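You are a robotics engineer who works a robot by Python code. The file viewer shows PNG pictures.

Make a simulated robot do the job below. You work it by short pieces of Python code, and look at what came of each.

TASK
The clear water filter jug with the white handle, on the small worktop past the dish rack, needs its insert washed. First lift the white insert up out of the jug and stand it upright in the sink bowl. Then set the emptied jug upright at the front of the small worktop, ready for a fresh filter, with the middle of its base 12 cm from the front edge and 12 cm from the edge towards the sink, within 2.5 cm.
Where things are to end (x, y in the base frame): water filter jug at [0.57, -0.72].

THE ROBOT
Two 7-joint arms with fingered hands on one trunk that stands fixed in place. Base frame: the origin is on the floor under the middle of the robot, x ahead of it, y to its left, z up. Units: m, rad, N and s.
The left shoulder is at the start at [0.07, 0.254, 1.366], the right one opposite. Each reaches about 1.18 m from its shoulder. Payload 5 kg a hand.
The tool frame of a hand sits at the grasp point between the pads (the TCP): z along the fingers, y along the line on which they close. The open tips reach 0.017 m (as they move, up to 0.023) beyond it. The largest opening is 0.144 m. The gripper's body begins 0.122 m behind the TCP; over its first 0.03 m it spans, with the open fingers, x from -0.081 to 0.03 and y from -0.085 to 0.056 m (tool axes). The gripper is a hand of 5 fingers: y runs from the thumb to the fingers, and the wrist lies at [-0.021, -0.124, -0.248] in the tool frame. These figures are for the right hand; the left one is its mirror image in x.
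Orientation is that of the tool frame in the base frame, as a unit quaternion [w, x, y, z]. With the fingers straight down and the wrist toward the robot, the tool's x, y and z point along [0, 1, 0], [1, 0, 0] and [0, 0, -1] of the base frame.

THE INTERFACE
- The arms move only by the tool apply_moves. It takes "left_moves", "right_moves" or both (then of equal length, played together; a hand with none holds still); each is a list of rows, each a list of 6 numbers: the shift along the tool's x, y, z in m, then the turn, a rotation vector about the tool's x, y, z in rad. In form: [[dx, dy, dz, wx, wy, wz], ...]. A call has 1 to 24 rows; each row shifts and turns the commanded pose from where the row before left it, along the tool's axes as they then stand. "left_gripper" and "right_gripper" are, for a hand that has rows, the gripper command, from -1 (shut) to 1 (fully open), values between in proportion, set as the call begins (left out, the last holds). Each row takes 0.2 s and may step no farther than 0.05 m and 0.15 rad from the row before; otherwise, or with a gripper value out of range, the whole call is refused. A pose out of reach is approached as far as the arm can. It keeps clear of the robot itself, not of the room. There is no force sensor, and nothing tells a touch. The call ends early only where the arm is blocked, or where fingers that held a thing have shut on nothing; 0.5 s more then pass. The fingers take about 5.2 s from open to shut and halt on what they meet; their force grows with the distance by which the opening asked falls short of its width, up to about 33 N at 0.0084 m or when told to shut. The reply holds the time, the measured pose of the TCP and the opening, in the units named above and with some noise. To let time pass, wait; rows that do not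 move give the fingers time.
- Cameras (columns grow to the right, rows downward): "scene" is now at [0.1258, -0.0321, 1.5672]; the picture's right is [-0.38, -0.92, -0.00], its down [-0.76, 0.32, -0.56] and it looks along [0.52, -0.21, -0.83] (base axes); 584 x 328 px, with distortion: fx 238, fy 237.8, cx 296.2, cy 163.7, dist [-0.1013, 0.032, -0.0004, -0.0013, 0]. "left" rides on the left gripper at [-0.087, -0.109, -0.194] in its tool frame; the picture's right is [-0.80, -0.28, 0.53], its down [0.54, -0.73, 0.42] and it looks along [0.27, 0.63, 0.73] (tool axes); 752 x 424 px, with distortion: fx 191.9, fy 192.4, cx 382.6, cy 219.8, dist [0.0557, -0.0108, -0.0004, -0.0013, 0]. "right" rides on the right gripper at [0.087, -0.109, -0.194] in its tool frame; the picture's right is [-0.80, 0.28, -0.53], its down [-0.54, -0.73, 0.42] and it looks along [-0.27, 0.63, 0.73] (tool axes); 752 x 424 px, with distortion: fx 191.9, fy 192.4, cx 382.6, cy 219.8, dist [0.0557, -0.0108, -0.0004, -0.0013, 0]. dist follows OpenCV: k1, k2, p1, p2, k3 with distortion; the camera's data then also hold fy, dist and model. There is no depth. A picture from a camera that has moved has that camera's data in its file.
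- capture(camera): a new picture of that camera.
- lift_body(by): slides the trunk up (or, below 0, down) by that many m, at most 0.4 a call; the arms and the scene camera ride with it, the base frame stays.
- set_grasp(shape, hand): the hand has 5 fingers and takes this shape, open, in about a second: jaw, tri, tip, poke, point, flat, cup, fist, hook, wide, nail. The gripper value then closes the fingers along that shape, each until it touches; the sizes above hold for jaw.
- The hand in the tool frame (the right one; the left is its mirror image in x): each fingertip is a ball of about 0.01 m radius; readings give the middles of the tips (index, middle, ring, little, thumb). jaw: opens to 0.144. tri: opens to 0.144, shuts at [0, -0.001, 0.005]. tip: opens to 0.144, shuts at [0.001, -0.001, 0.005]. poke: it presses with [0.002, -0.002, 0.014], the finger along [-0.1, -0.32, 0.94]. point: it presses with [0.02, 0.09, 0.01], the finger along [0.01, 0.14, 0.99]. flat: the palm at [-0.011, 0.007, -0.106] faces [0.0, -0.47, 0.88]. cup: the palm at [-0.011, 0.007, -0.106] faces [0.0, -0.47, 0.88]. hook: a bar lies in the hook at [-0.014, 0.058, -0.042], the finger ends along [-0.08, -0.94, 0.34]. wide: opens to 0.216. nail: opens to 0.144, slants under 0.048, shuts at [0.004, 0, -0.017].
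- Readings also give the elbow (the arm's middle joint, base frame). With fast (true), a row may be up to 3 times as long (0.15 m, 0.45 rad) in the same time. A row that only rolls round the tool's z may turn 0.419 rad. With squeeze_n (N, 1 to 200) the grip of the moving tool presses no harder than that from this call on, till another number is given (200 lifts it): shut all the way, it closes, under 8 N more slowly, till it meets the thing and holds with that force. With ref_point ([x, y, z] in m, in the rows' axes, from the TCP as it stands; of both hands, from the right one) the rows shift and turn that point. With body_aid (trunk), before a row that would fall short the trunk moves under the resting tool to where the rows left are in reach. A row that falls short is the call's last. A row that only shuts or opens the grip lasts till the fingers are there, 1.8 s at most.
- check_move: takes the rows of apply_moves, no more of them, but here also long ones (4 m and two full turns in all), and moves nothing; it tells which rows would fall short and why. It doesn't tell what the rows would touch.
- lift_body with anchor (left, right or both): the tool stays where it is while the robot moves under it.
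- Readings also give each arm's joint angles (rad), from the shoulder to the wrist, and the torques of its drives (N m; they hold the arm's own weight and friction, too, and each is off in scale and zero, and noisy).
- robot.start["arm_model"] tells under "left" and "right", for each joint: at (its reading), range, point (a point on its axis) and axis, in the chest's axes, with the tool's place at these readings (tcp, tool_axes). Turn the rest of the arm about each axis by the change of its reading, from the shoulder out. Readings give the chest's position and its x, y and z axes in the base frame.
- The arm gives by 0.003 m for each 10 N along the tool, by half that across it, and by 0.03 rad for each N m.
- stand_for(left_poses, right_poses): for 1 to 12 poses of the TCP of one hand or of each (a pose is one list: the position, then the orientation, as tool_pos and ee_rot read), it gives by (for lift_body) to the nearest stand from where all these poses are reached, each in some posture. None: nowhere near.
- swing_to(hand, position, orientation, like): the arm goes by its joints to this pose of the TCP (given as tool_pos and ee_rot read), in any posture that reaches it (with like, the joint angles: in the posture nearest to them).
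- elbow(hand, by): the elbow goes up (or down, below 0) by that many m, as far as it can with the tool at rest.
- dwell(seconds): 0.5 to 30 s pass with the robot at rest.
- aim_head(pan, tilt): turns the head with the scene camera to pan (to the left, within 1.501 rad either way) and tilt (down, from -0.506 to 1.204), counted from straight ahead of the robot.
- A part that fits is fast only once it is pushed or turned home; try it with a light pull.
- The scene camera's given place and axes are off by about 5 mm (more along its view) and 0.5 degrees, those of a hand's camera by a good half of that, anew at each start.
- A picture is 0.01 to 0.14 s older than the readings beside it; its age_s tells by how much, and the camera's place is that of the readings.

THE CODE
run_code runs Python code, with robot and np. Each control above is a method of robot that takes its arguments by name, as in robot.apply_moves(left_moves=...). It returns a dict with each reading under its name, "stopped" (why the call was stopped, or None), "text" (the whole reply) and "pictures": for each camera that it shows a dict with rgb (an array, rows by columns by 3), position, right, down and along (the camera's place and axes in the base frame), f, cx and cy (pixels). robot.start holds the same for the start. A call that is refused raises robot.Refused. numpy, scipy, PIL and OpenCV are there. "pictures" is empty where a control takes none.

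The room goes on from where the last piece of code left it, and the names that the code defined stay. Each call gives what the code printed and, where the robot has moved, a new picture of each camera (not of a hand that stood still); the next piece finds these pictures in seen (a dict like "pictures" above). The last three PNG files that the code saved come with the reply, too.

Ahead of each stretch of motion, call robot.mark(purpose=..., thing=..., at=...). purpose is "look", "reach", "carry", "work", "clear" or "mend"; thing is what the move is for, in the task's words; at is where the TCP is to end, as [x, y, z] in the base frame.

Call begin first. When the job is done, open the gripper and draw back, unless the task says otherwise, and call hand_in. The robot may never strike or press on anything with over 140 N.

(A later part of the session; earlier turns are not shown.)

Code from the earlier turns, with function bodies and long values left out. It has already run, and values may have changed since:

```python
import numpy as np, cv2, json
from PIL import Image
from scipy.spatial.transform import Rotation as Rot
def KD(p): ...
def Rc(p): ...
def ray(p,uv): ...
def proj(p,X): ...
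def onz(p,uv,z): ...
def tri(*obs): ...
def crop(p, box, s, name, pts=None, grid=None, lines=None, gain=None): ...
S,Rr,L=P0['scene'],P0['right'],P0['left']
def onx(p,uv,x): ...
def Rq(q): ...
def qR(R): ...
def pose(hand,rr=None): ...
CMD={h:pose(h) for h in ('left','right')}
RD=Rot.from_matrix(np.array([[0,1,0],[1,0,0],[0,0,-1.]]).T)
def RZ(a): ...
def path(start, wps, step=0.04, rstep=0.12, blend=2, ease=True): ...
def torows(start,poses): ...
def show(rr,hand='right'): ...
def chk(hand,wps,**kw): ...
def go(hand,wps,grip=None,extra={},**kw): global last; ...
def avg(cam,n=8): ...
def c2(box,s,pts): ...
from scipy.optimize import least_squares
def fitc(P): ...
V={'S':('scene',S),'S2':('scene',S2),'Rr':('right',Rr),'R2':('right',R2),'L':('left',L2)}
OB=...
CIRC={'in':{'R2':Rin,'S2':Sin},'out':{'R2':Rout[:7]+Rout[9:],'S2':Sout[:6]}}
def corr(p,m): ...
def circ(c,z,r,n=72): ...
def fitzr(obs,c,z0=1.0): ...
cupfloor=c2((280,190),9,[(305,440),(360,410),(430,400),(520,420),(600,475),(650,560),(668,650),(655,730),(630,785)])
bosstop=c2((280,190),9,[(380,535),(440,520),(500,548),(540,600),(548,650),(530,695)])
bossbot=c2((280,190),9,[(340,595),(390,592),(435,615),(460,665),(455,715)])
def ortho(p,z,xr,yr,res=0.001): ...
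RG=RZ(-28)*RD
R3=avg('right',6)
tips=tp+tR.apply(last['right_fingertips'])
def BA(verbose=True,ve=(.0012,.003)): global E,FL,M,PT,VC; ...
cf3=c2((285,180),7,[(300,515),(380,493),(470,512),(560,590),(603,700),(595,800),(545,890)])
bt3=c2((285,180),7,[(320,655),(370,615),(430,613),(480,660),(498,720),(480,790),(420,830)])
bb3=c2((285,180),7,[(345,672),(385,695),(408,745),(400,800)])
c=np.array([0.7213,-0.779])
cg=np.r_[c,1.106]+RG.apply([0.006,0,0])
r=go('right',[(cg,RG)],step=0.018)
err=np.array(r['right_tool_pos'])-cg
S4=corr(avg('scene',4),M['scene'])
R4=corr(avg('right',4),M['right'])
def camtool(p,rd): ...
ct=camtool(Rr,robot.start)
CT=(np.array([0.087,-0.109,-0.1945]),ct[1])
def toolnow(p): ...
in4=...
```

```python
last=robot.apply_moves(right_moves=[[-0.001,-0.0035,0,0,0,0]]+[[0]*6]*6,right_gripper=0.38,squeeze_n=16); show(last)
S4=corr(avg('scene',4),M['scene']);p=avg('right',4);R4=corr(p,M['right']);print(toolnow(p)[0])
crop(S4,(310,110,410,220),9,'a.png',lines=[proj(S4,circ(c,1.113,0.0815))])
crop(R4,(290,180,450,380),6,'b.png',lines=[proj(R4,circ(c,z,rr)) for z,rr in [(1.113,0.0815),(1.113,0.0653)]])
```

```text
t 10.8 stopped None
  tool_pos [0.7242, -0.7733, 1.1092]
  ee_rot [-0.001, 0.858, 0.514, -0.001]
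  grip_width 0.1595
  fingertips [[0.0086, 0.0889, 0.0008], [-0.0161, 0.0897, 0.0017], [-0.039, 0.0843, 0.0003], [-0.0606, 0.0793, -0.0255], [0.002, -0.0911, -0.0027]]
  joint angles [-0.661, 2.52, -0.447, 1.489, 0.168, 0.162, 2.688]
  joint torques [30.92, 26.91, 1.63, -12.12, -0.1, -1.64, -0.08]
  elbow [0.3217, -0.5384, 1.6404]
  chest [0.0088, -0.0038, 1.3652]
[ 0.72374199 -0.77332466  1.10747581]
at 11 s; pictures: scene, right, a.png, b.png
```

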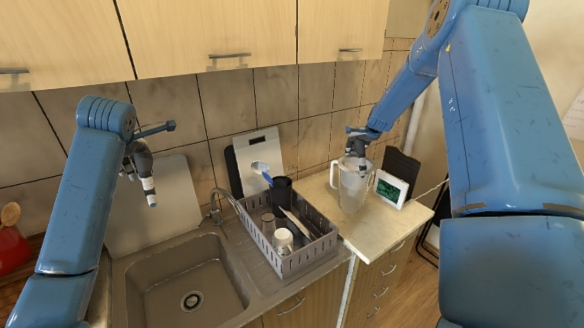

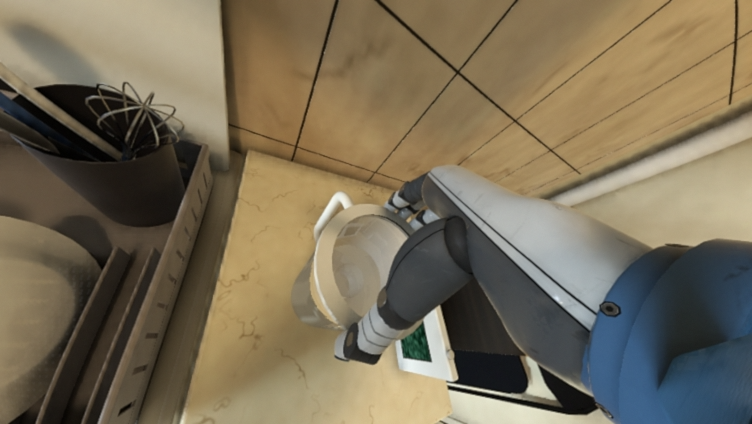

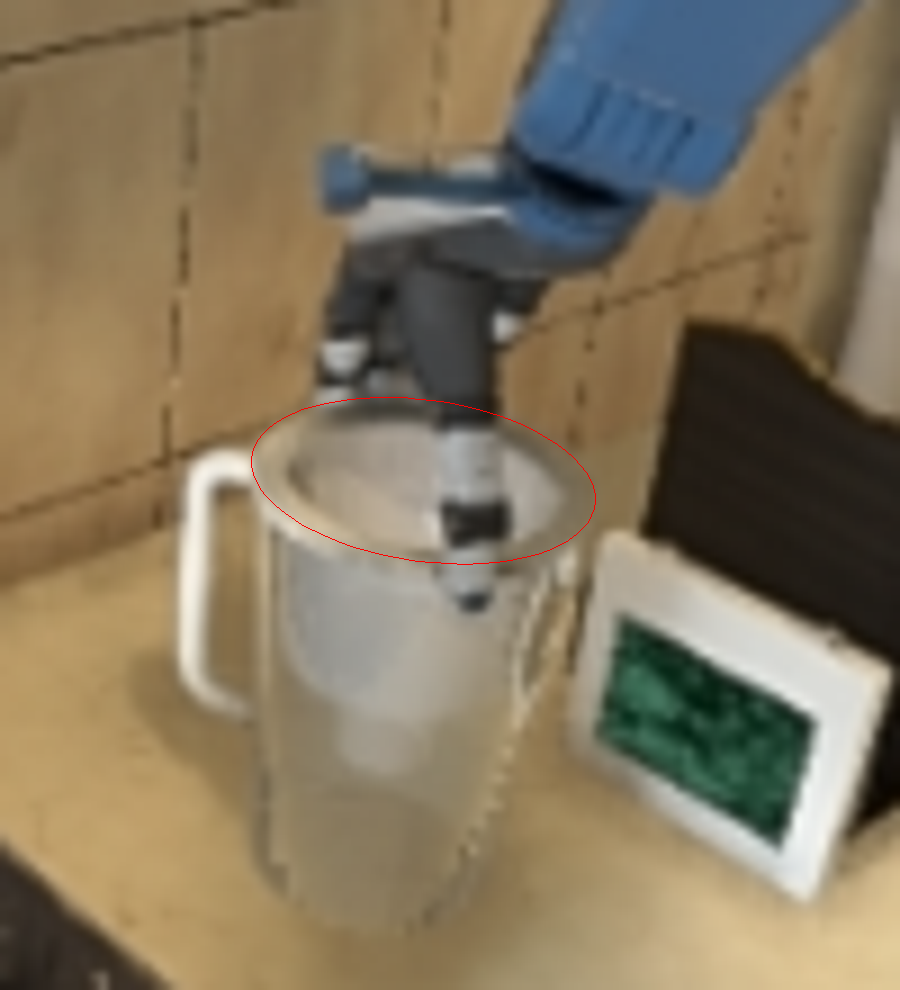

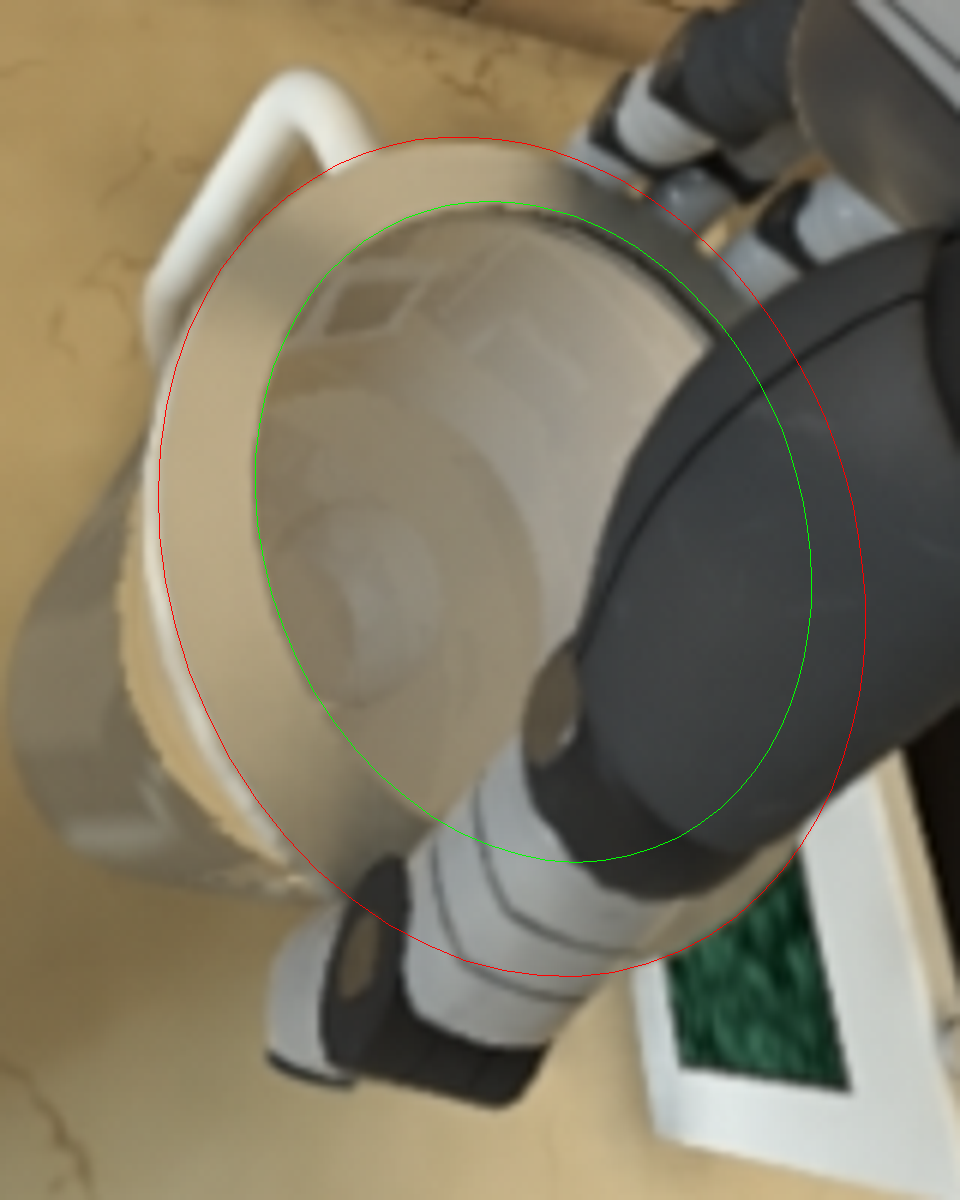

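```python
g0=np.array([0.724,-0.7735,1.108]); CMD['right']=(g0,RG); GR0=last
print(chk('right',[(g0+[0,0,0.195],RG)],step=0.02))
robot.mark(purpose="carry",thing="white insert",at=[0.724,-0.7735,1.30])
r=go('right',[(g0+[0,0,0.06],RG)],step=0.014)
S5=corr(avg('scene',4),M['scene']);p=avg('right',4);R5=corr(p,M['right']);t=toolnow(p)[0];print(t)
cc=c+t[:2]-g0[:2];dz=t[2]-1.1075
crop(S5,(310,100,410,220),9,'a.png',lines=[proj(S5,circ(cc,1.113+dz,0.0815))])
crop(R5,(290,180,450,380),6,'b.png',lines=[proj(R5,circ(cc,z+dz,rr)) for z,rr in [(1.113,0.0815),(1.113,0.0653)]])
```

```text
right hand would fall short: row 11 (row 11: joint 2, 7 at its end (1 is at the shoulder); short by 0.01 m and 0.017 rad; another posture of the arm reaches the last pose; with body_aid the robot looks for a place from which the rows are in reach)
right fingertips at the last pose, as now bent (base frame): [[0.805, -0.806, 1.301], [0.794, -0.828, 1.3], [0.779, -0.846, 1.302], [0.764, -0.863, 1.328], [0.643, -0.728, 1.304]]
rows 6 err [-0.0024 -0.0015 -0.0027] [ 0.003 -0.001  0.003]
t 12.4 stopped None
  tool_pos [0.7216, -0.775, 1.1653]
  ee_rot [-0.001, 0.858, 0.514, -0.001]
  grip_width 0.1588
  fingertips [[0.0086, 0.0889, 0.0008], [-0.0161, 0.0897, 0.0017], [-0.039, 0.0843, 0.0003], [-0.0606, 0.0793, -0.0255], [0.0016, -0.0922, -0.002]]
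  joint angles [-0.585, 2.567, -0.492, 1.484, 0.122, 0.244, 2.749]
  joint torques [32.11, 29.52, 1.71, -14.46, 0.05, -2.04, -0.05]
  elbow [0.3092, -0.5197, 1.6674]
  chest [0.0086, -0.0041, 1.3652]
[ 0.72209453 -0.77549988  1.16592727]
at 12 s; pictures: scene, right, a.png, b.png
```

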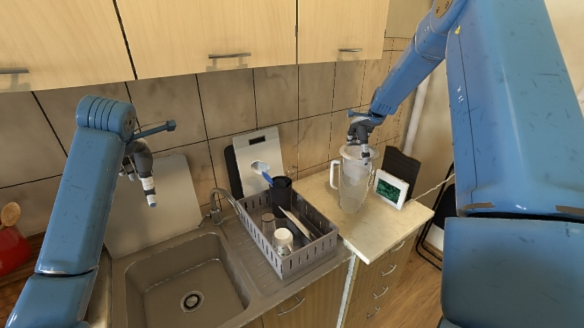

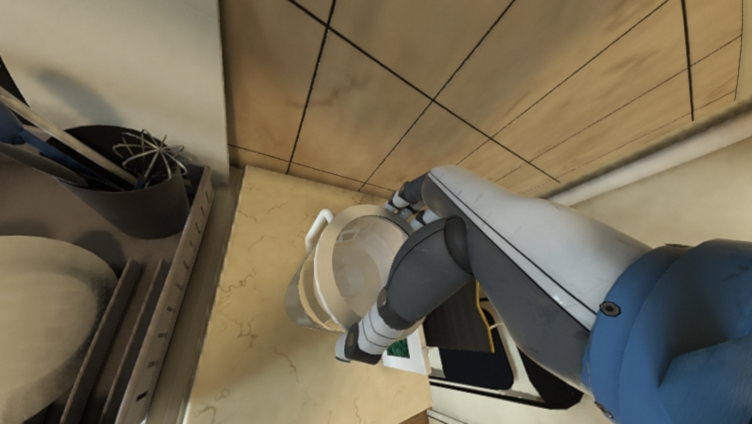

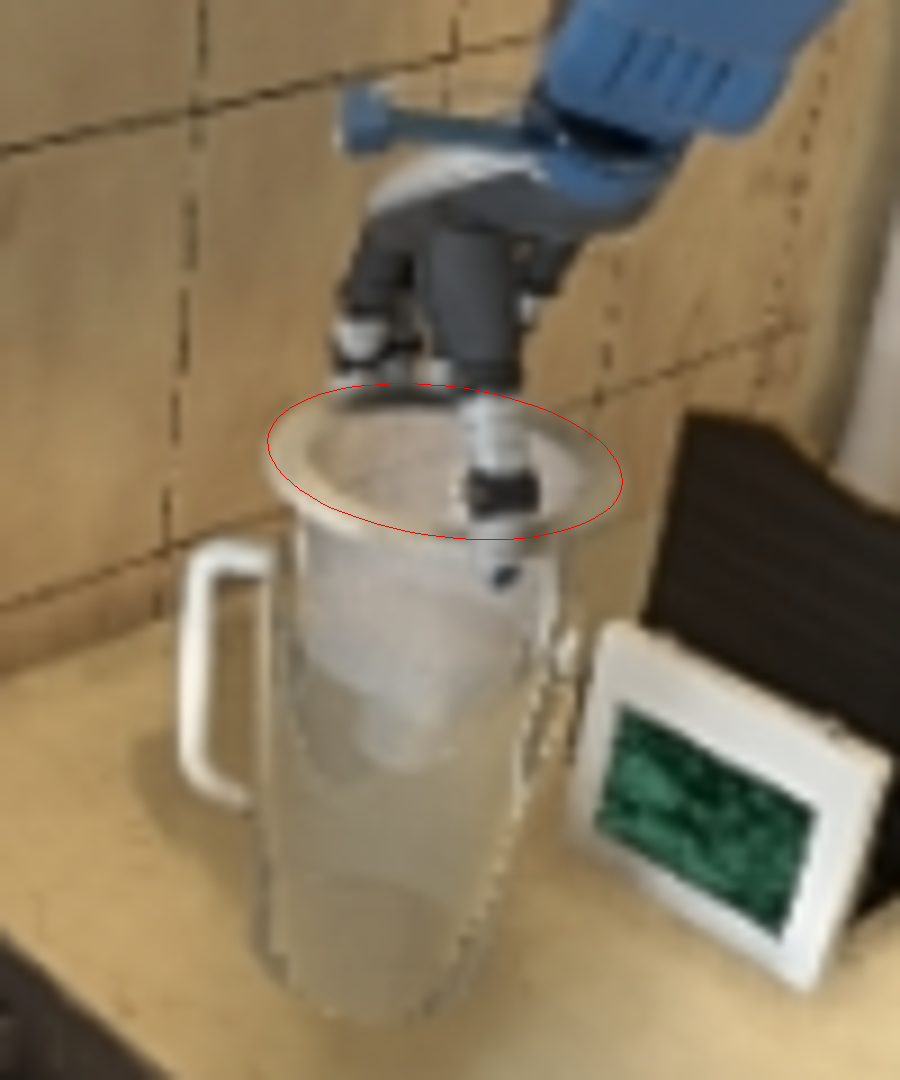

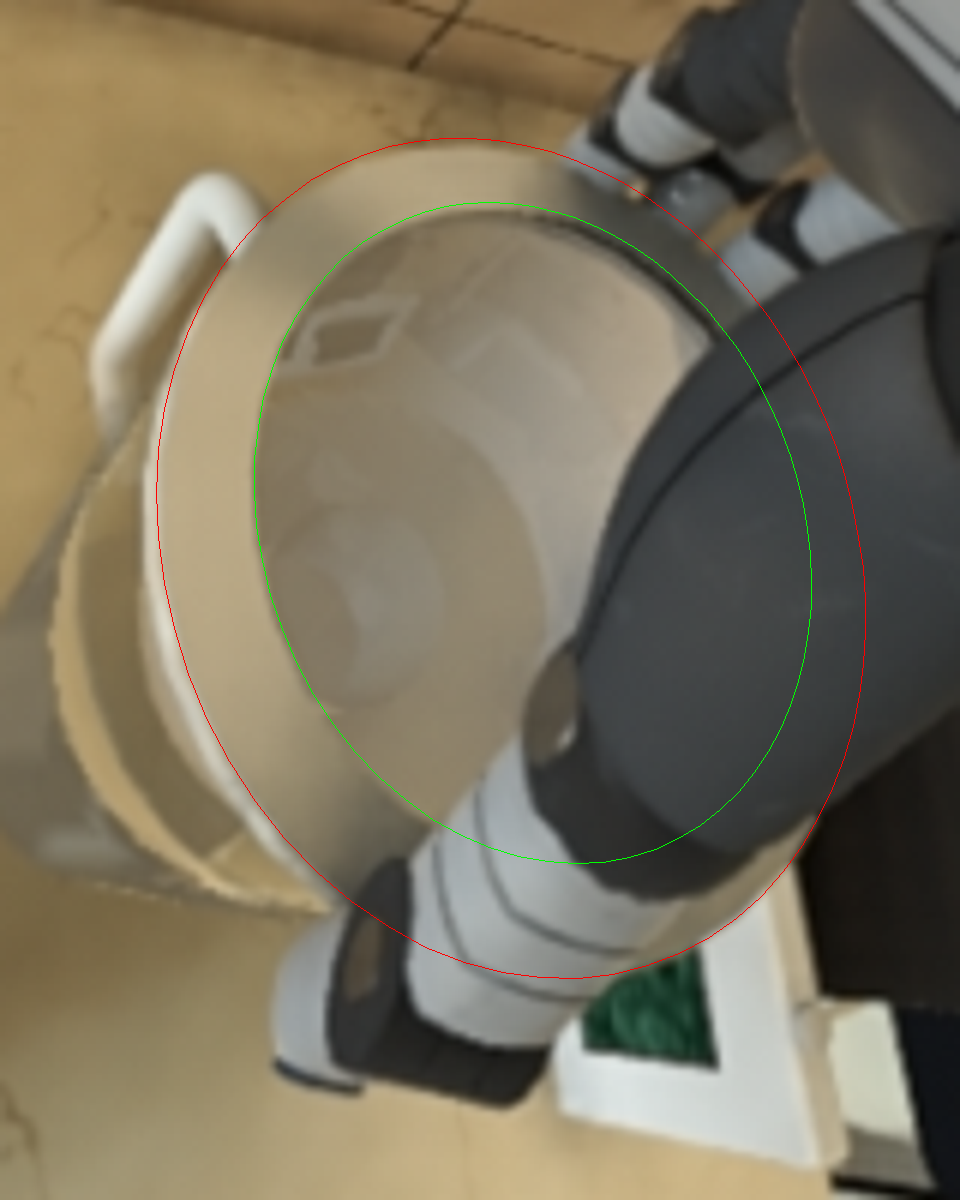

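```python
print('spoon',tri((VC['S'],(80,60)),(VC['S2'],(11,214))))
print('plate tip',tri((VC['S2'],(279,206.5)),(VC['L'],(735,189))), tri((VC['S2'],(292,219)),(VC['R2'],(110,137))))
crop(VC['S'],(0,0,200,260),4,'a.png',grid=20)
crop(VC['L'],(160,260,430,424),4,'b.png',grid=20)
AM=robot.start['arm_model']
def fk(hand,q,rd=None):
    rd=rd or last;m=AM[hand];R=Rot.identity();t=np.zeros(3);pts=[]
    for i in range(7):
        p=np.array(m['point'][i]);Q=Rot.from_rotvec(np.array(m['axis'][i])*(q[i]-m['at'][i]))
        pts.append(R.apply(p)+t); t=t+R.apply(p-Q.apply(p)); R=R*Q
    C=Rot.from_matrix(np.array(rd['chest axes']).T);o=np.array(rd['chest position'])
    return o+C.apply(R.apply(m['tcp'])+t),C*R*Rot.from_matrix(np.array(m['tool_axes']).T),o+C.apply(np.array(pts))
def ik(hand,p,R,q0):
    lo,hi=np.array(AM[hand]['range']).T;q0=np.clip(q0,lo+1e-4,hi-1e-4)
    def f(q):
        a,B,_=fk(hand,q);return np.r_[(a-p)*100,(R.inv()*B).as_rotvec()*30,(q-q0)*0.5]
    s=least_squares(f,q0,bounds=(lo,hi));return s.x,np.linalg.norm(s.fun[:6])
def sim(hand,ps):
    q=np.array(last[hand+'_joint angles'])
    for p,R in ps:
        q,e=ik(hand,p,R,q);J=fk(hand,q)[2];print(p.round(3),q.round(2),'elb',J[3].round(2),'wr',J[5].round(2),round(e,2))
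off=RG.inv().apply(np.r_[c,0]-np.r_[g0[:2],0]);print(off)
def ins(x,y,z,yaw):
    R=RZ(yaw)*RD; return (np.array([x,y,z])-R.apply(off),R)
w1=[ins(c[0],c[1],1.235,-22),ins(c[0]-0.002,c[1]+0.002,1.28,-16),ins(0.705,-0.755,1.297,-12)]
w2=[ins(0.65,-0.62,1.295,-3),ins(0.625,-0.45,1.26,6),ins(0.63,-0.25,1.20,14),ins(0.66,-0.10,1.12,20),ins(0.675,-0.05,1.04,20),ins(0.675,-0.04,0.93,20)]
print(chk('right',w1+w2,step=0.048))
sim('right',path(CMD['right'],w1+w2,step=0.048))
wl=[([0.66,0.23,1.22],RZ(0)*RD)]
print(chk('left',wl)); sim('left',path(CMD['left'],wl))
```

```text
spoon (array([0.9799, 0.3386, 1.17  ]), [0.0005, 0.0005])
plate tip (array([ 0.7944, -0.429 ,  0.9781]), [0.0032, 0.0032]) (array([ 0.6969, -0.4125,  1.0202]), [0.0229, 0.0229])
[-0.00612378  0.00019814  0.        ]
right hand would fall short: row 10, 11, 12, 13, 14, 15, 16, 17, 18, 19, 20, 22 (row 10: joint 2, 7 at its end (1 is at the shoulder); short by 0.038 m and 0.017 rad; another posture of the arm reaches the last pose; with body_aid the robot looks for a place from which the rows are in reach)
right fingertips at the last pose, as now bent (base frame): [[0.749, 0.006, 0.928], [0.758, -0.018, 0.927], [0.761, -0.041, 0.929], [0.764, -0.063, 0.955], [0.582, -0.064, 0.931]]
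[ 0.724 -0.773  1.192] [-0.57  2.56 -0.48  1.44  0.11  0.3   2.73] elb [ 0.3  -0.52  1.67] wr [ 0.6  -0.74  1.44] 0.0
[ 0.723 -0.773  1.24 ] [-0.5   2.55 -0.48  1.4   0.08  0.41  2.67] elb [ 0.28 -0.53  1.68] wr [ 0.6  -0.75  1.49] 0.0
[ 0.717 -0.766  1.284] [-0.43  2.54 -0.46  1.38  0.04  0.51  2.59] elb [ 0.26 -0.53  1.69] wr [ 0.59 -0.75  1.53] 0.0
[ 0.697 -0.727  1.297] [-0.33  2.56 -0.47  1.49  0.02  0.5   2.55] elb [ 0.23 -0.53  1.72] wr [ 0.57 -0.72  1.54] 0.0
[ 0.679 -0.683  1.296] [-0.25  2.57 -0.45  1.62 -0.07  0.45  2.59] elb [ 0.2  -0.52  1.73] wr [ 0.55 -0.69  1.54] 0.01
[ 0.66  -0.638  1.295] [-0.17  2.57 -0.42  1.74 -0.19  0.42  2.68] elb [ 0.17 -0.52  1.74] wr [ 0.53 -0.65  1.54] 0.01
[ 0.647 -0.594  1.291] [-0.12  2.57 -0.39  1.84 -0.31  0.38  2.78] elb [ 0.15 -0.52  1.74] wr [ 0.52 -0.61  1.54] 0.01
[ 0.64  -0.548  1.281] [-0.1   2.57 -0.34  1.94 -0.45  0.34  2.91] elb [ 0.14 -0.52  1.75] wr [ 0.52 -0.57  1.53] 0.01
[ 0.633 -0.501  1.272] [-0.09  2.57 -0.29  2.01 -0.53  0.31  3.  ] elb [ 0.14 -0.52  1.75] wr [ 0.51 -0.53  1.52] 0.41
[ 0.626 -0.454  1.262] [-0.1   2.57 -0.25  2.07 -0.54  0.27  3.  ] elb [ 0.14 -0.52  1.75] wr [ 0.5  -0.5   1.51] 1.34
[ 0.625 -0.408  1.249] [-0.13  2.57 -0.2   2.12 -0.53  0.23  3.  ] elb [ 0.16 -0.52  1.75] wr [ 0.51 -0.47  1.49] 2.41
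[ 0.626 -0.363  1.236] [-0.17  2.57 -0.14  2.15 -0.52  0.19  3.  ] elb [ 0.17 -0.51  1.74] wr [ 0.51 -0.45  1.48] 3.51
[ 0.627 -0.317  1.222] [-0.23  2.57 -0.07  2.17 -0.5   0.15  3.  ] elb [ 0.19 -0.51  1.74] wr [ 0.52 -0.42  1.46] 4.68
[ 0.628 -0.271  1.208] [-0.29  2.57 -0.    2.19 -0.5   0.11  3.  ] elb [ 0.22 -0.51  1.73] wr [ 0.52 -0.39  1.45] 5.9
[ 0.632 -0.227  1.191] [-0.37  2.57  0.07  2.19 -0.49  0.07  3.  ] elb [ 0.25 -0.51  1.72] wr [ 0.53 -0.36  1.43] 7.1
[ 0.64  -0.185  1.169] [-0.47  2.57  0.15  2.17 -0.5   0.03  3.  ] elb [ 0.28 -0.51  1.7 ] wr [ 0.55 -0.34  1.4 ] 8.33
[ 0.648 -0.144  1.146] [-0.57  2.57  0.24  2.14 -0.51  0.    3.  ] elb [ 0.32 -0.5   1.68] wr [ 0.56 -0.32  1.38] 9.62
[ 0.656 -0.103  1.124] [-0.84  2.57  0.72  2.17  1.08 -0.68  1.47] elb [ 0.39 -0.49  1.61] wr [ 0.55 -0.17  1.37] 0.07
[ 0.664 -0.074  1.088] [-1.02  2.57  0.85  2.13  1.   -0.78  1.48] elb [ 0.43 -0.49  1.56] wr [ 0.55 -0.14  1.34] 0.01
[ 0.671 -0.049  1.048] [-1.15  2.57  0.92  2.1   0.92 -0.82  1.5 ] elb [ 0.45 -0.49  1.51] wr [ 0.56 -0.12  1.3 ] 0.98
[ 0.673 -0.041  1.002] [-1.15  2.57  0.82  2.11  0.79 -0.72  1.6 ] elb [ 0.45 -0.49  1.51] wr [ 0.56 -0.15  1.26] 3.72
[ 0.673 -0.036  0.954] [-1.15  2.57  0.73  2.11  0.66 -0.64  1.71] elb [ 0.45 -0.49  1.51] wr [ 0.55 -0.17  1.23] 6.57
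[ 0.673 -0.034  0.93 ] [-1.15  2.57  0.69  2.11  0.6  -0.61  1.77] elb [ 0.45 -0.49  1.5 ] wr [ 0.55 -0.18  1.22] 8.12
every row is in reach
left fingertips at the last pose, as now bent (base frame): [[0.74, 0.222, 1.215], [0.741, 0.247, 1.214], [0.742, 0.27, 1.22], [0.739, 0.292, 1.246], [0.576, 0.23, 1.217]]
[ 8.220e-01 -1.000e-03  1.219e+00] [ 1.02 -0.04 -0.47  1.6   0.14 -1.95  0.51] elb [0.48 0.22 1.15] wr [0.7  0.02 1.47] 0.0
[0.801 0.029 1.219] [ 0.98 -0.   -0.45  1.7   0.16 -2.    0.49] elb [0.48 0.24 1.13] wr [0.68 0.05 1.47] 0.0
[0.779 0.06  1.219] [ 1.02  0.17 -0.56  1.79  0.37 -2.01  0.64] elb [0.48 0.31 1.15] wr [0.66 0.08 1.47] 0.02
[0.757 0.091 1.219] [ 1.03  0.29 -0.6   1.88  0.49 -2.01  0.72] elb [0.48 0.37 1.16] wr [0.63 0.11 1.47] 0.01
[0.736 0.122 1.219] [ 1.02  0.39 -0.61  1.96  0.58 -2.01  0.77] elb [0.46 0.41 1.16] wr [0.61 0.14 1.47] 0.0
[0.714 0.153 1.22 ] [ 1.01  0.47 -0.6   2.03  0.66 -2.01  0.8 ] elb [0.45 0.45 1.16] wr [0.59 0.17 1.47] 0.0
[0.692 0.184 1.22 ] [ 0.99  0.55 -0.56  2.1   0.72 -2.01  0.81] elb [0.43 0.48 1.16] wr [0.57 0.21 1.47] 0.0
[0.671 0.214 1.22 ] [ 0.95  0.62 -0.52  2.16  0.77 -2.01  0.81] elb [0.41 0.51 1.16] wr [0.55 0.24 1.47] 0.0
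[0.66 0.23 1.22] [ 0.93  0.65 -0.49  2.19  0.79 -2.01  0.81] elb [0.4  0.52 1.16] wr [0.54 0.25 1.47] 0.0
at 12 s; pictures: scene, a.png, b.png
```

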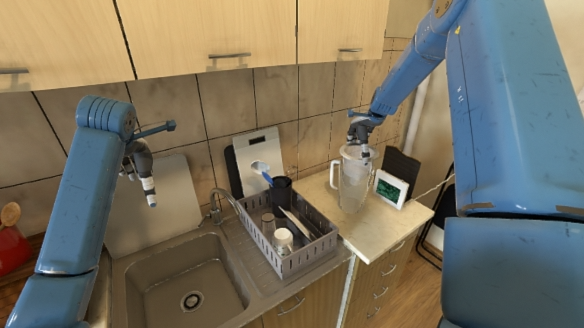

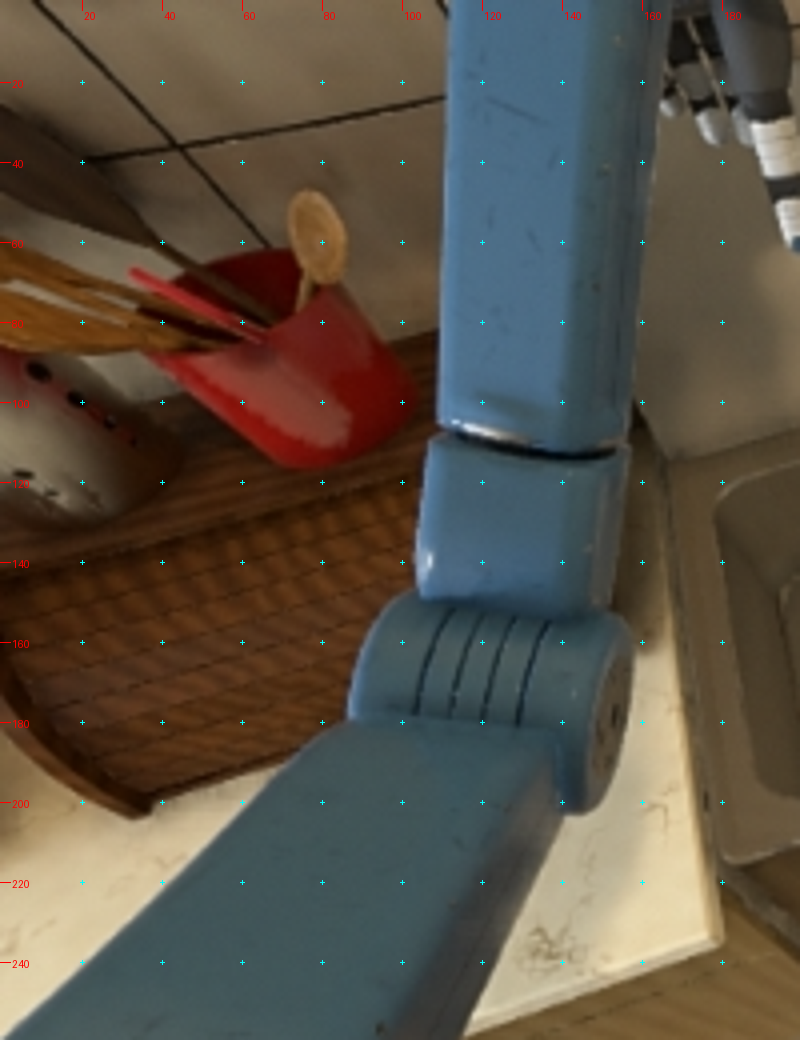

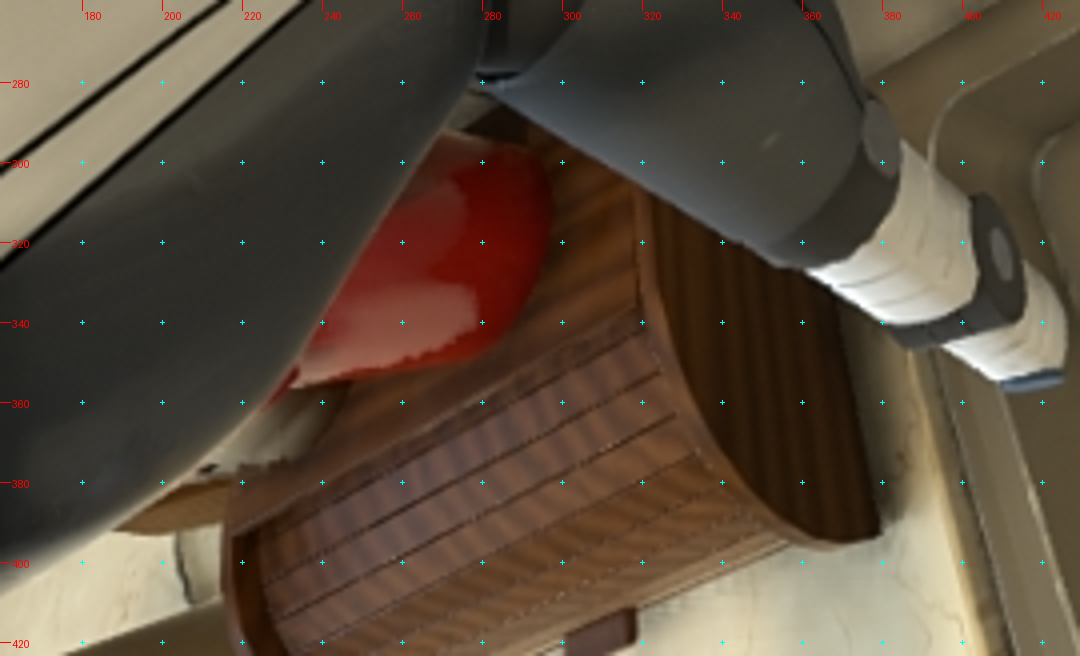

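```python
w1=[ins(c[0],c[1],1.235,-18),ins(c[0]-0.002,c[1]+0.002,1.28,-11),ins(0.708,-0.755,1.297,-6)]
w2=[ins(0.665,-0.62,1.295,13),ins(0.645,-0.45,1.265,33),ins(0.65,-0.25,1.22,53),ins(0.668,-0.10,1.18,63),ins(0.675,-0.05,1.15,65)]
print(chk('right',w1+w2,step=0.045))
ps=path(CMD['right'],w1+w2,step=0.045);print(len(ps))
sim('right',ps)
wl=[([0.73,0.09,1.225],RD),([0.62,0.24,1.34],RD)]
print(chk('left',wl)); sim('left',path(CMD['left'],wl))
print('left corner',onz(VC['S'],(179,236),0.88),'breadbox',onz(VC['S'],(35,203),0.88),onz(VC['L'],(379,393),0.88))
Image.fromarray(ortho(VC['S'],0.88,(0.2,1.0),(0.1,0.9))).save('a.png')
```

```text
every row is in reach
right fingertips at the last pose, as now bent (base frame): [[0.695, 0.038, 1.148], [0.718, 0.027, 1.147], [0.737, 0.013, 1.149], [0.755, -0.001, 1.175], [0.627, -0.13, 1.151]]
21
[ 0.724 -0.773  1.19 ] [-0.57  2.55 -0.47  1.44  0.1   0.31  2.71] elb [ 0.3  -0.53  1.67] wr [ 0.6  -0.74  1.44] 0.0
[ 0.723 -0.773  1.234] [-0.49  2.52 -0.45  1.39  0.06  0.42  2.62] elb [ 0.28 -0.54  1.68] wr [ 0.6  -0.75  1.48] 0.0
[ 0.72  -0.771  1.277] [-0.43  2.49 -0.43  1.34  0.02  0.54  2.53] elb [ 0.25 -0.55  1.68] wr [ 0.59 -0.77  1.52] 0.0
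[ 0.706 -0.741  1.297] [-0.35  2.48 -0.42  1.4  -0.01  0.58  2.46] elb [ 0.23 -0.55  1.69] wr [ 0.58 -0.75  1.55] 0.0
[ 0.692 -0.7    1.296] [-0.28  2.48 -0.4   1.5  -0.03  0.57  2.4 ] elb [ 0.2  -0.55  1.7 ] wr [ 0.57 -0.72  1.54] 0.0
[ 0.678 -0.658  1.296] [-0.22  2.48 -0.38  1.6  -0.06  0.56  2.35] elb [ 0.18 -0.55  1.71] wr [ 0.56 -0.69  1.54] 0.0
[ 0.664 -0.616  1.295] [-0.17  2.48 -0.36  1.68 -0.08  0.56  2.31] elb [ 0.17 -0.55  1.72] wr [ 0.55 -0.66  1.54] 0.0
[ 0.658 -0.573  1.288] [-0.16  2.48 -0.33  1.76 -0.09  0.55  2.28] elb [ 0.16 -0.55  1.72] wr [ 0.55 -0.63  1.54] 0.0
[ 0.653 -0.53   1.28 ] [-0.15  2.48 -0.28  1.82 -0.1   0.53  2.25] elb [ 0.16 -0.55  1.72] wr [ 0.55 -0.6   1.53] 0.0
[ 0.647 -0.488  1.273] [-0.16  2.48 -0.23  1.88 -0.11  0.51  2.22] elb [ 0.16 -0.55  1.72] wr [ 0.55 -0.57  1.52] 0.0
[ 0.641 -0.445  1.265] [-0.17  2.48 -0.18  1.93 -0.12  0.5   2.2 ] elb [ 0.17 -0.55  1.72] wr [ 0.55 -0.53  1.51] 0.0
[ 0.642 -0.402  1.255] [-0.21  2.49 -0.11  1.97 -0.12  0.48  2.19] elb [ 0.18 -0.54  1.72] wr [ 0.56 -0.49  1.5 ] 0.0
[ 0.643 -0.359  1.245] [-0.26  2.5  -0.03  2.   -0.12  0.45  2.17] elb [ 0.2  -0.53  1.72] wr [ 0.56 -0.46  1.49] 0.0
[ 0.644 -0.316  1.236] [-0.31  2.52  0.05  2.02 -0.11  0.43  2.16] elb [ 0.22 -0.53  1.72] wr [ 0.57 -0.42  1.48] 0.0
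[ 0.645 -0.273  1.226] [-0.37  2.54  0.13  2.03 -0.11  0.41  2.15] elb [ 0.25 -0.52  1.71] wr [ 0.58 -0.38  1.47] 0.0
[ 0.647 -0.231  1.216] [-0.44  2.57  0.21  2.03 -0.12  0.39  2.16] elb [ 0.27 -0.5   1.71] wr [ 0.59 -0.34  1.46] 0.0
[ 0.652 -0.189  1.205] [-0.52  2.57  0.33  2.02 -0.27  0.37  2.29] elb [ 0.3  -0.5   1.69] wr [ 0.6  -0.31  1.45] 0.01
[ 0.657 -0.147  1.193] [-0.62  2.57  0.46  2.   -0.45  0.37  2.46] elb [ 0.33 -0.5   1.67] wr [ 0.61 -0.27  1.44] 0.01
[ 0.662 -0.105  1.182] [-0.72  2.57  0.59  1.97 -0.65  0.39  2.64] elb [ 0.36 -0.49  1.65] wr [ 0.62 -0.23  1.43] 0.02
[ 0.667 -0.067  1.162] [-0.86  2.57  0.73  1.94 -0.89  0.41  2.85] elb [ 0.39 -0.49  1.61] wr [ 0.63 -0.19  1.41] 0.02
[ 0.669 -0.048  1.15 ] [-0.93  2.57  0.81  1.93 -1.02  0.44  2.95] elb [ 0.41 -0.49  1.59] wr [ 0.64 -0.17  1.4 ] 0.01
every row is in reach
left fingertips at the last pose, as now bent (base frame): [[0.699, 0.232, 1.335], [0.7, 0.257, 1.334], [0.701, 0.28, 1.34], [0.698, 0.302, 1.365], [0.535, 0.241, 1.336]]
[ 0.821 -0.004  1.219] [ 1.02 -0.05 -0.47  1.61  0.14 -1.96  0.51] elb [0.48 0.22 1.15] wr [0.7  0.02 1.47] 0.0
[0.795 0.023 1.221] [ 1.    0.03 -0.5   1.71  0.21 -2.01  0.55] elb [0.48 0.25 1.14] wr [0.67 0.04 1.47] 0.01
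[0.77  0.049 1.222] [ 1.05  0.2  -0.62  1.81  0.43 -2.01  0.72] elb [0.49 0.33 1.16] wr [0.65 0.07 1.47] 0.01
[0.744 0.076 1.224] [ 1.07  0.32 -0.67  1.9   0.56 -2.01  0.81] elb [0.48 0.38 1.17] wr [0.62 0.1  1.47] 0.01
[0.722 0.101 1.233] [ 1.1   0.41 -0.7   1.98  0.66 -2.01  0.88] elb [0.47 0.42 1.19] wr [0.6  0.12 1.48] 0.0
[0.703 0.126 1.253] [ 1.15  0.5  -0.71  2.03  0.77 -2.01  0.93] elb [0.47 0.46 1.22] wr [0.58 0.15 1.5 ] 0.0
[0.685 0.152 1.272] [ 1.19  0.57 -0.72  2.08  0.87 -2.01  0.97] elb [0.46 0.49 1.24] wr [0.56 0.17 1.52] 0.0
[0.666 0.177 1.291] [ 1.23  0.65 -0.71  2.11  0.96 -2.01  0.99] elb [0.45 0.52 1.26] wr [0.54 0.2  1.54] 0.0
[0.648 0.202 1.311] [ 1.27  0.71 -0.69  2.15  1.04 -2.01  1.  ] elb [0.43 0.54 1.28] wr [0.52 0.22 1.56] 0.0
[0.629 0.228 1.331] [ 1.3   0.78 -0.67  2.17  1.12 -2.01  1.  ] elb [0.41 0.57 1.3 ] wr [0.5  0.25 1.58] 0.0
[0.62 0.24 1.34] [ 1.31  0.81 -0.66  2.18  1.16 -2.01  1.  ] elb [0.4  0.58 1.31] wr [0.5  0.26 1.59] 0.0
left corner [0.43800891 0.20634619 0.88      ] breadbox [0.7269362 0.6546405 0.88     ] [0.72832789 0.26066206 0.88      ]
at 12 s; pictures: scene, a.png
```

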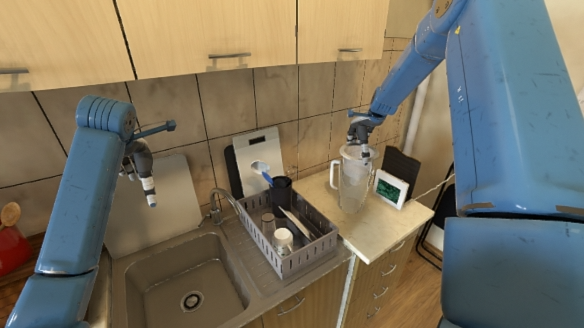

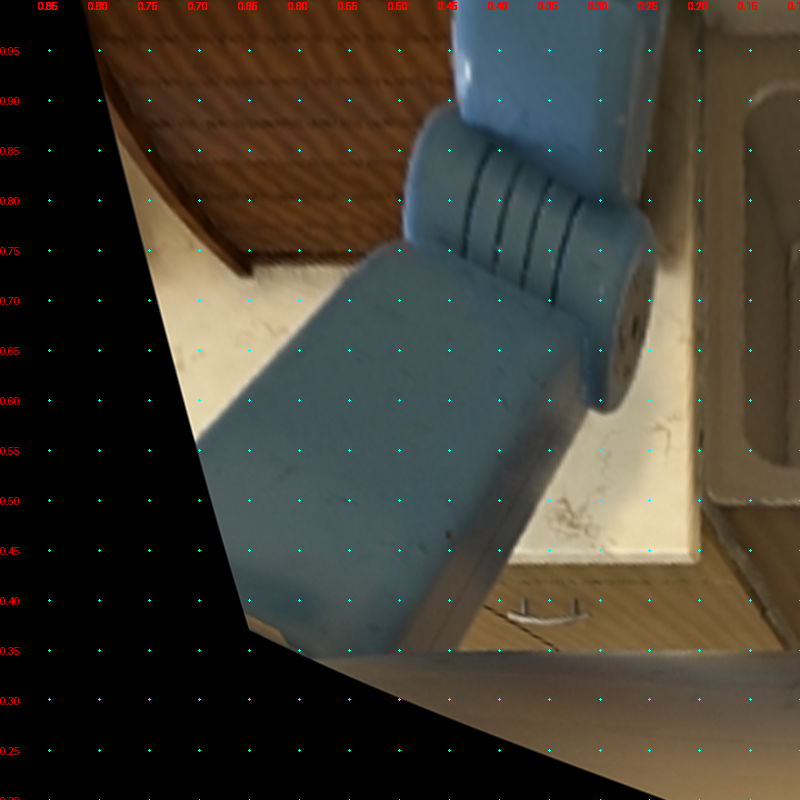

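```python
robot.mark(purpose="look",thing="sink bowl",at=[0.722,-0.775,1.166])
last=robot.aim_head(pan=0.15,tilt=0.8); show(last)
S6=corr(avg('scene',3),M['scene'])
crop(S6,(0,0,584,328),2,'a.png',pts=proj(S6,[[0.4,0.58,1.31],[0.4,0.58,1.06],[0.48,0.66,1.06],[0.48,0.66,0.88]]))
```

```text
t 13.9 stopped None
  tool_pos [0.7214, -0.7747, 1.1648]
  ee_rot [-0.001, 0.858, 0.514, -0.001]
  grip_width 0.1587
  fingertips [[0.0087, 0.0877, 0.0004], [-0.0143, 0.0892, 0.0019], [-0.039, 0.0843, 0.0003], [-0.0606, 0.0793, -0.0255], [-0.0009, -0.0923, -0.0037]]
  joint angles [-0.583, 2.567, -0.492, 1.485, 0.124, 0.244, 2.747]
  joint torques [32.26, 29.02, 1.59, -14.55, 0.01, -2.09, -0.07]
  elbow [0.3044, -0.5225, 1.6717]
  chest [0.0091, -0.0042, 1.3652]
at 14 s; pictures: scene, a.png
```

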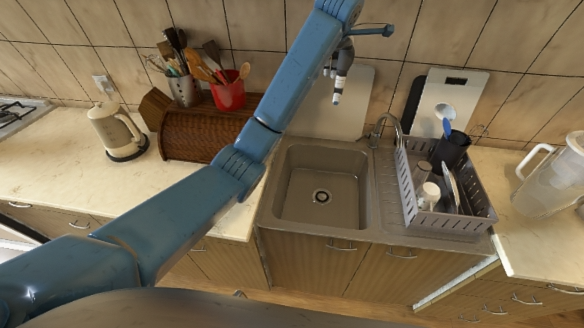

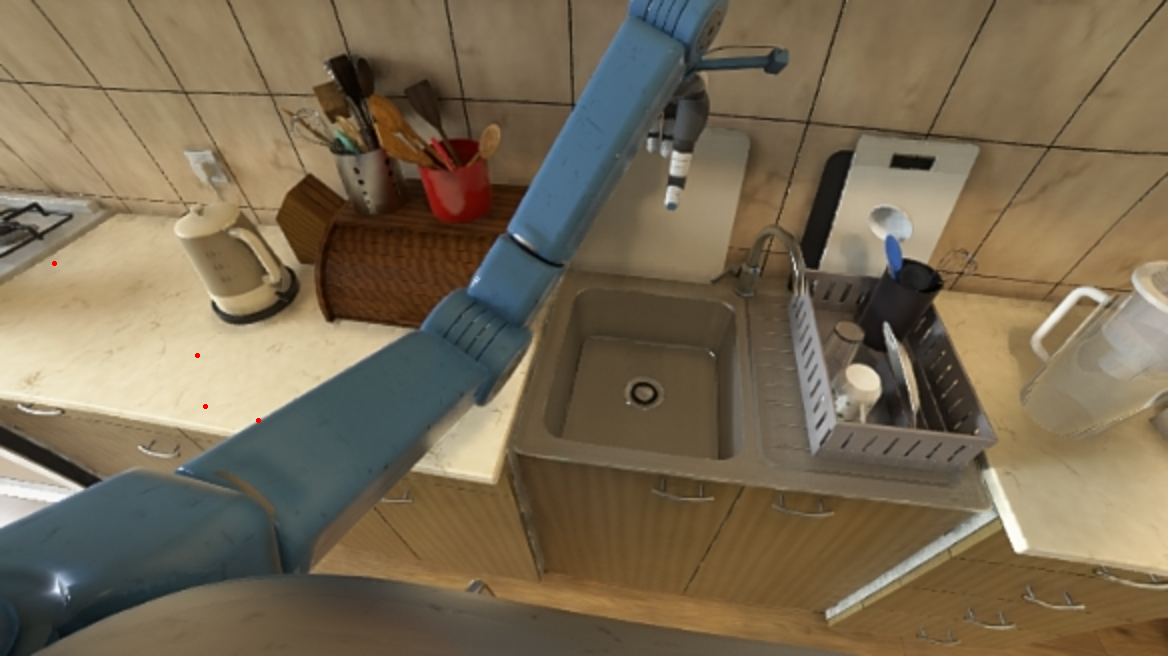

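```python
p=avg('right',4);R6=corr(p,M['right']);t=toolnow(p)[0];print(t)
cc=c+t[:2]-g0[:2];dz=t[2]-1.1075
crop(R6,(290,180,450,380),6,'b.png',lines=[proj(R6,circ(cc,z+dz,rr)) for z,rr in [(1.113,0.0815),(1.113,0.0653)]])
def diff(a,b,name,box=(290,180,450,380)):
    d=np.clip(128+3*(a['f32']-b['f32']),0,255).astype(np.uint8);crop({'rgb':d},box,5,name)
diff(R6,R5,'c.png')
```

```text
[ 0.72188133 -0.77515808  1.16530225]
at 14 s; pictures: b.png, c.png
```

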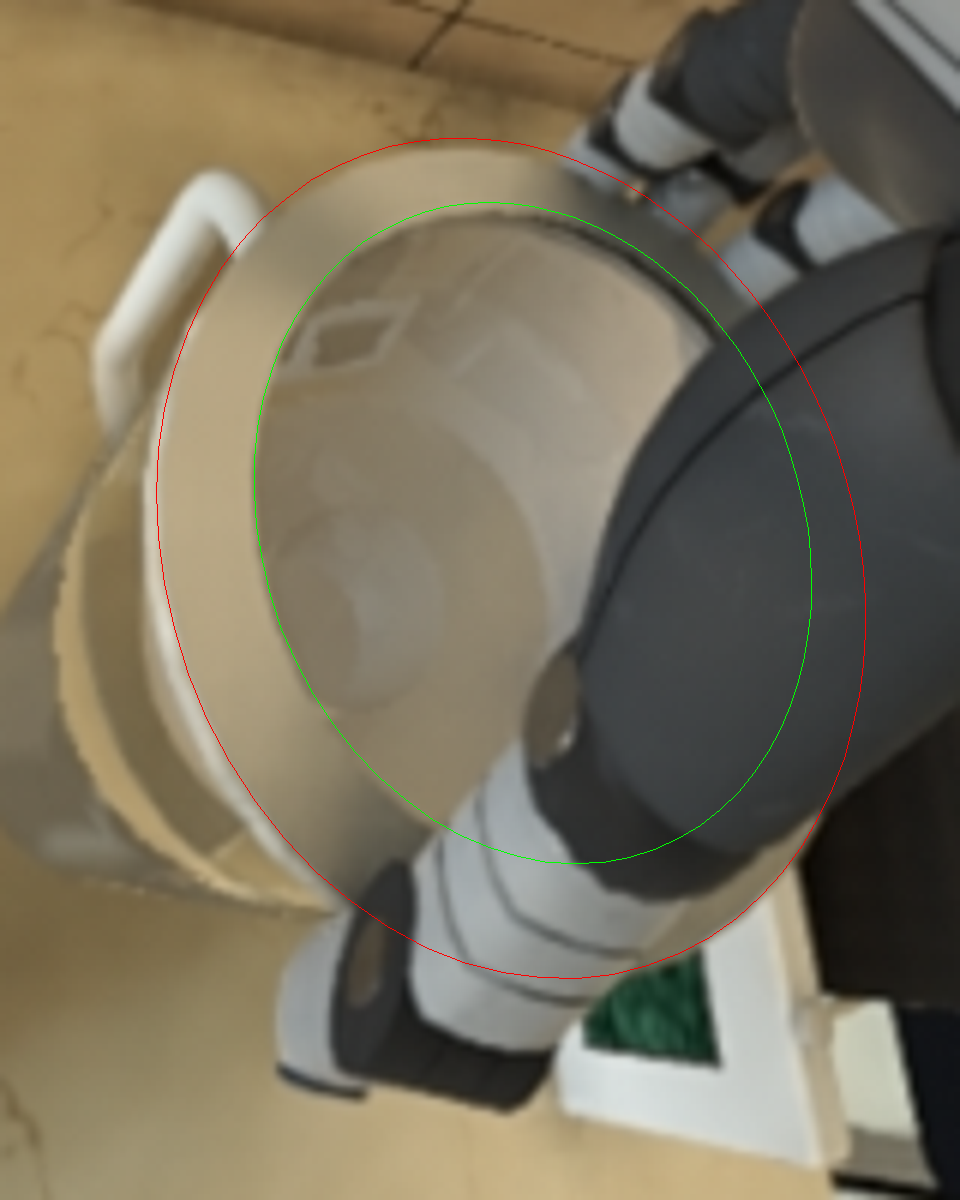

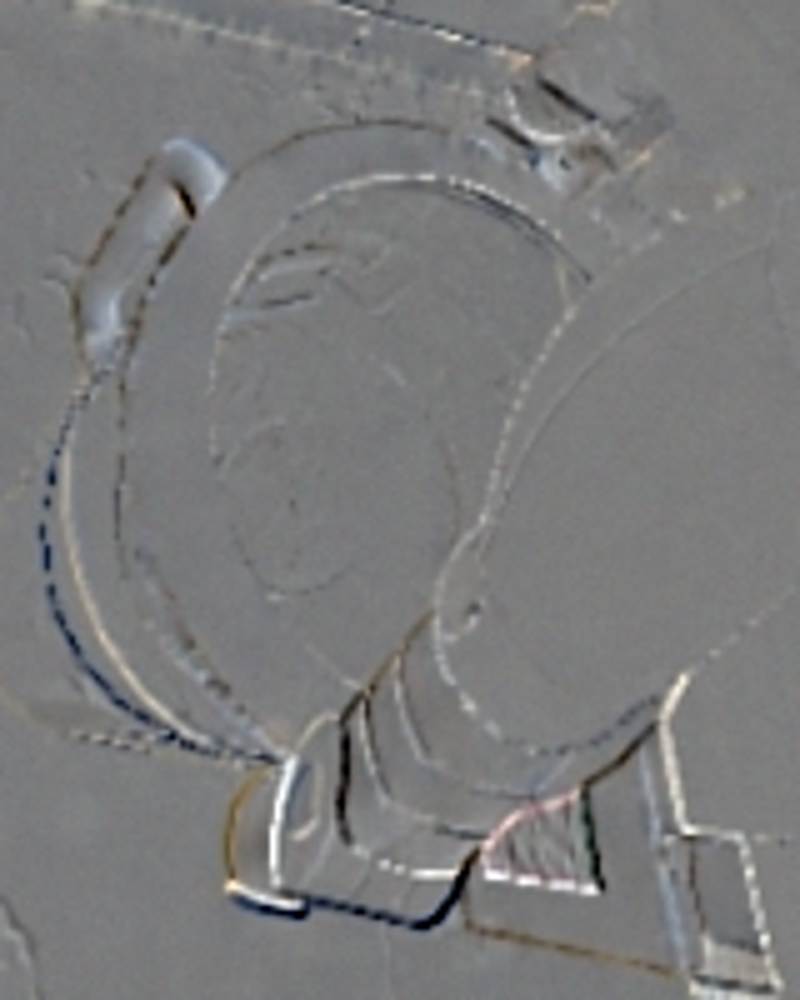

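```python
w1=[ins(c[0],c[1],1.235,-18),ins(c[0]-0.002,c[1]+0.002,1.282,-11),ins(0.708,-0.755,1.30,-6)]
w2=[ins(0.665,-0.62,1.297,14),ins(0.645,-0.45,1.265,35),ins(0.65,-0.25,1.22,56),ins(0.67,-0.10,1.175,68),ins(0.68,-0.04,1.145,72)]
ps=path(CMD['right'],w1+w2,step=0.042); rowsR=torows(CMD['right'],ps)
pl=path(CMD['left'],wl,step=0.028); rowsL=torows(CMD['left'],pl); rowsL+=[[0]*6]*(len(rowsR)-len(rowsL))
tx=robot.check_move(left_moves=rowsL,right_moves=rowsR)['text'];print(len(ps),len(pl),tx)
if tx.startswith('every row'):
    robot.mark(purpose="carry",thing="white insert",at=[0.674,-0.038,0.868])
    last=robot.apply_moves(left_moves=rowsL,right_moves=rowsR); CMD['right']=ps[-1];CMD['left']=pl[-1]
    show(last);show(last,'left');print(ps[-1][0])
    p=avg('right',4);R7=corr(p,M['right']);R7raw=p;t=toolnow(p);print(t[0])
    S7raw=avg('scene',4);S7=corr(S7raw,M['scene']);L7raw=avg('left',4);L7=corr(L7raw,M['left'])
    def held(p,t,o=off,H=[(0,0.0815),(0,0.0653),(0.105,0.0585),(0.163,0.025)]):
        return [proj(p,t[0]+t[1].apply(circ(o,z-0.005,rr))) for z,rr in H]
    crop(R7,(290,180,450,380),6,'b.png',lines=held(R7,t))
    crop(S7,(250,40,430,240),6,'a.png',lines=held(S7,t))
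```

```text
23 15 every row is in reach
left fingertips at the last pose, as now bent (base frame): [[0.7, 0.232, 1.335], [0.701, 0.257, 1.334], [0.702, 0.28, 1.34], [0.699, 0.302, 1.365], [0.536, 0.241, 1.336]]
right fingertips at the last pose, as now bent (base frame): [[0.689, 0.049, 1.142], [0.712, 0.043, 1.141], [0.733, 0.031, 1.143], [0.753, 0.019, 1.169], [0.642, -0.125, 1.147]]
t 19.7 stopped None
  tool_pos [0.6692, -0.0387, 1.1452]
  ee_rot [-0.002, 0.155, 0.988, -0.001]
  grip_width 0.1585
  fingertips [[0.0078, 0.0872, 0.0027], [-0.0162, 0.0886, 0.0024], [-0.039, 0.082, 0.0009], [-0.0606, 0.0793, -0.0255], [-0.0001, -0.0934, -0.0027]]
  joint angles [-0.977, 2.557, 0.864, 1.895, -0.906, 0.499, 2.728]
  joint torques [37.7, 4.59, 16.49, -4.57, 0.27, -2.13, -0.13]
  elbow [0.4188, -0.4882, 1.572]
  chest [0.0073, 0.0005, 1.3645]
t 19.7 stopped None
  tool_pos [0.6182, 0.2421, 1.3399]
  ee_rot [0.004, 0.707, 0.707, 0.001]
  grip_width 0.1437
  fingertips [[-0.009, 0.0806, 0.0048], [0.016, 0.0817, 0.0054], [0.0387, 0.083, -0.0005], [0.0615, 0.0795, -0.0262], [-0.0002, -0.0825, 0.0034]]
  joint angles [1.553, 0.963, -0.958, 2.201, 1.292, -1.806, 1.091]
  joint torques [27.31, -1.89, 15.05, -6.14, -1.89, 0.58, 0.0]
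  elbow [0.36, 0.6224, 1.3815]
  chest [0.0073, 0.0005, 1.3645]
[ 0.67411471 -0.03829608  1.145     ]
[ 0.66887847 -0.03957066  1.14313642]
at 20 s; pictures: scene, right, left, b.png, a.png
```

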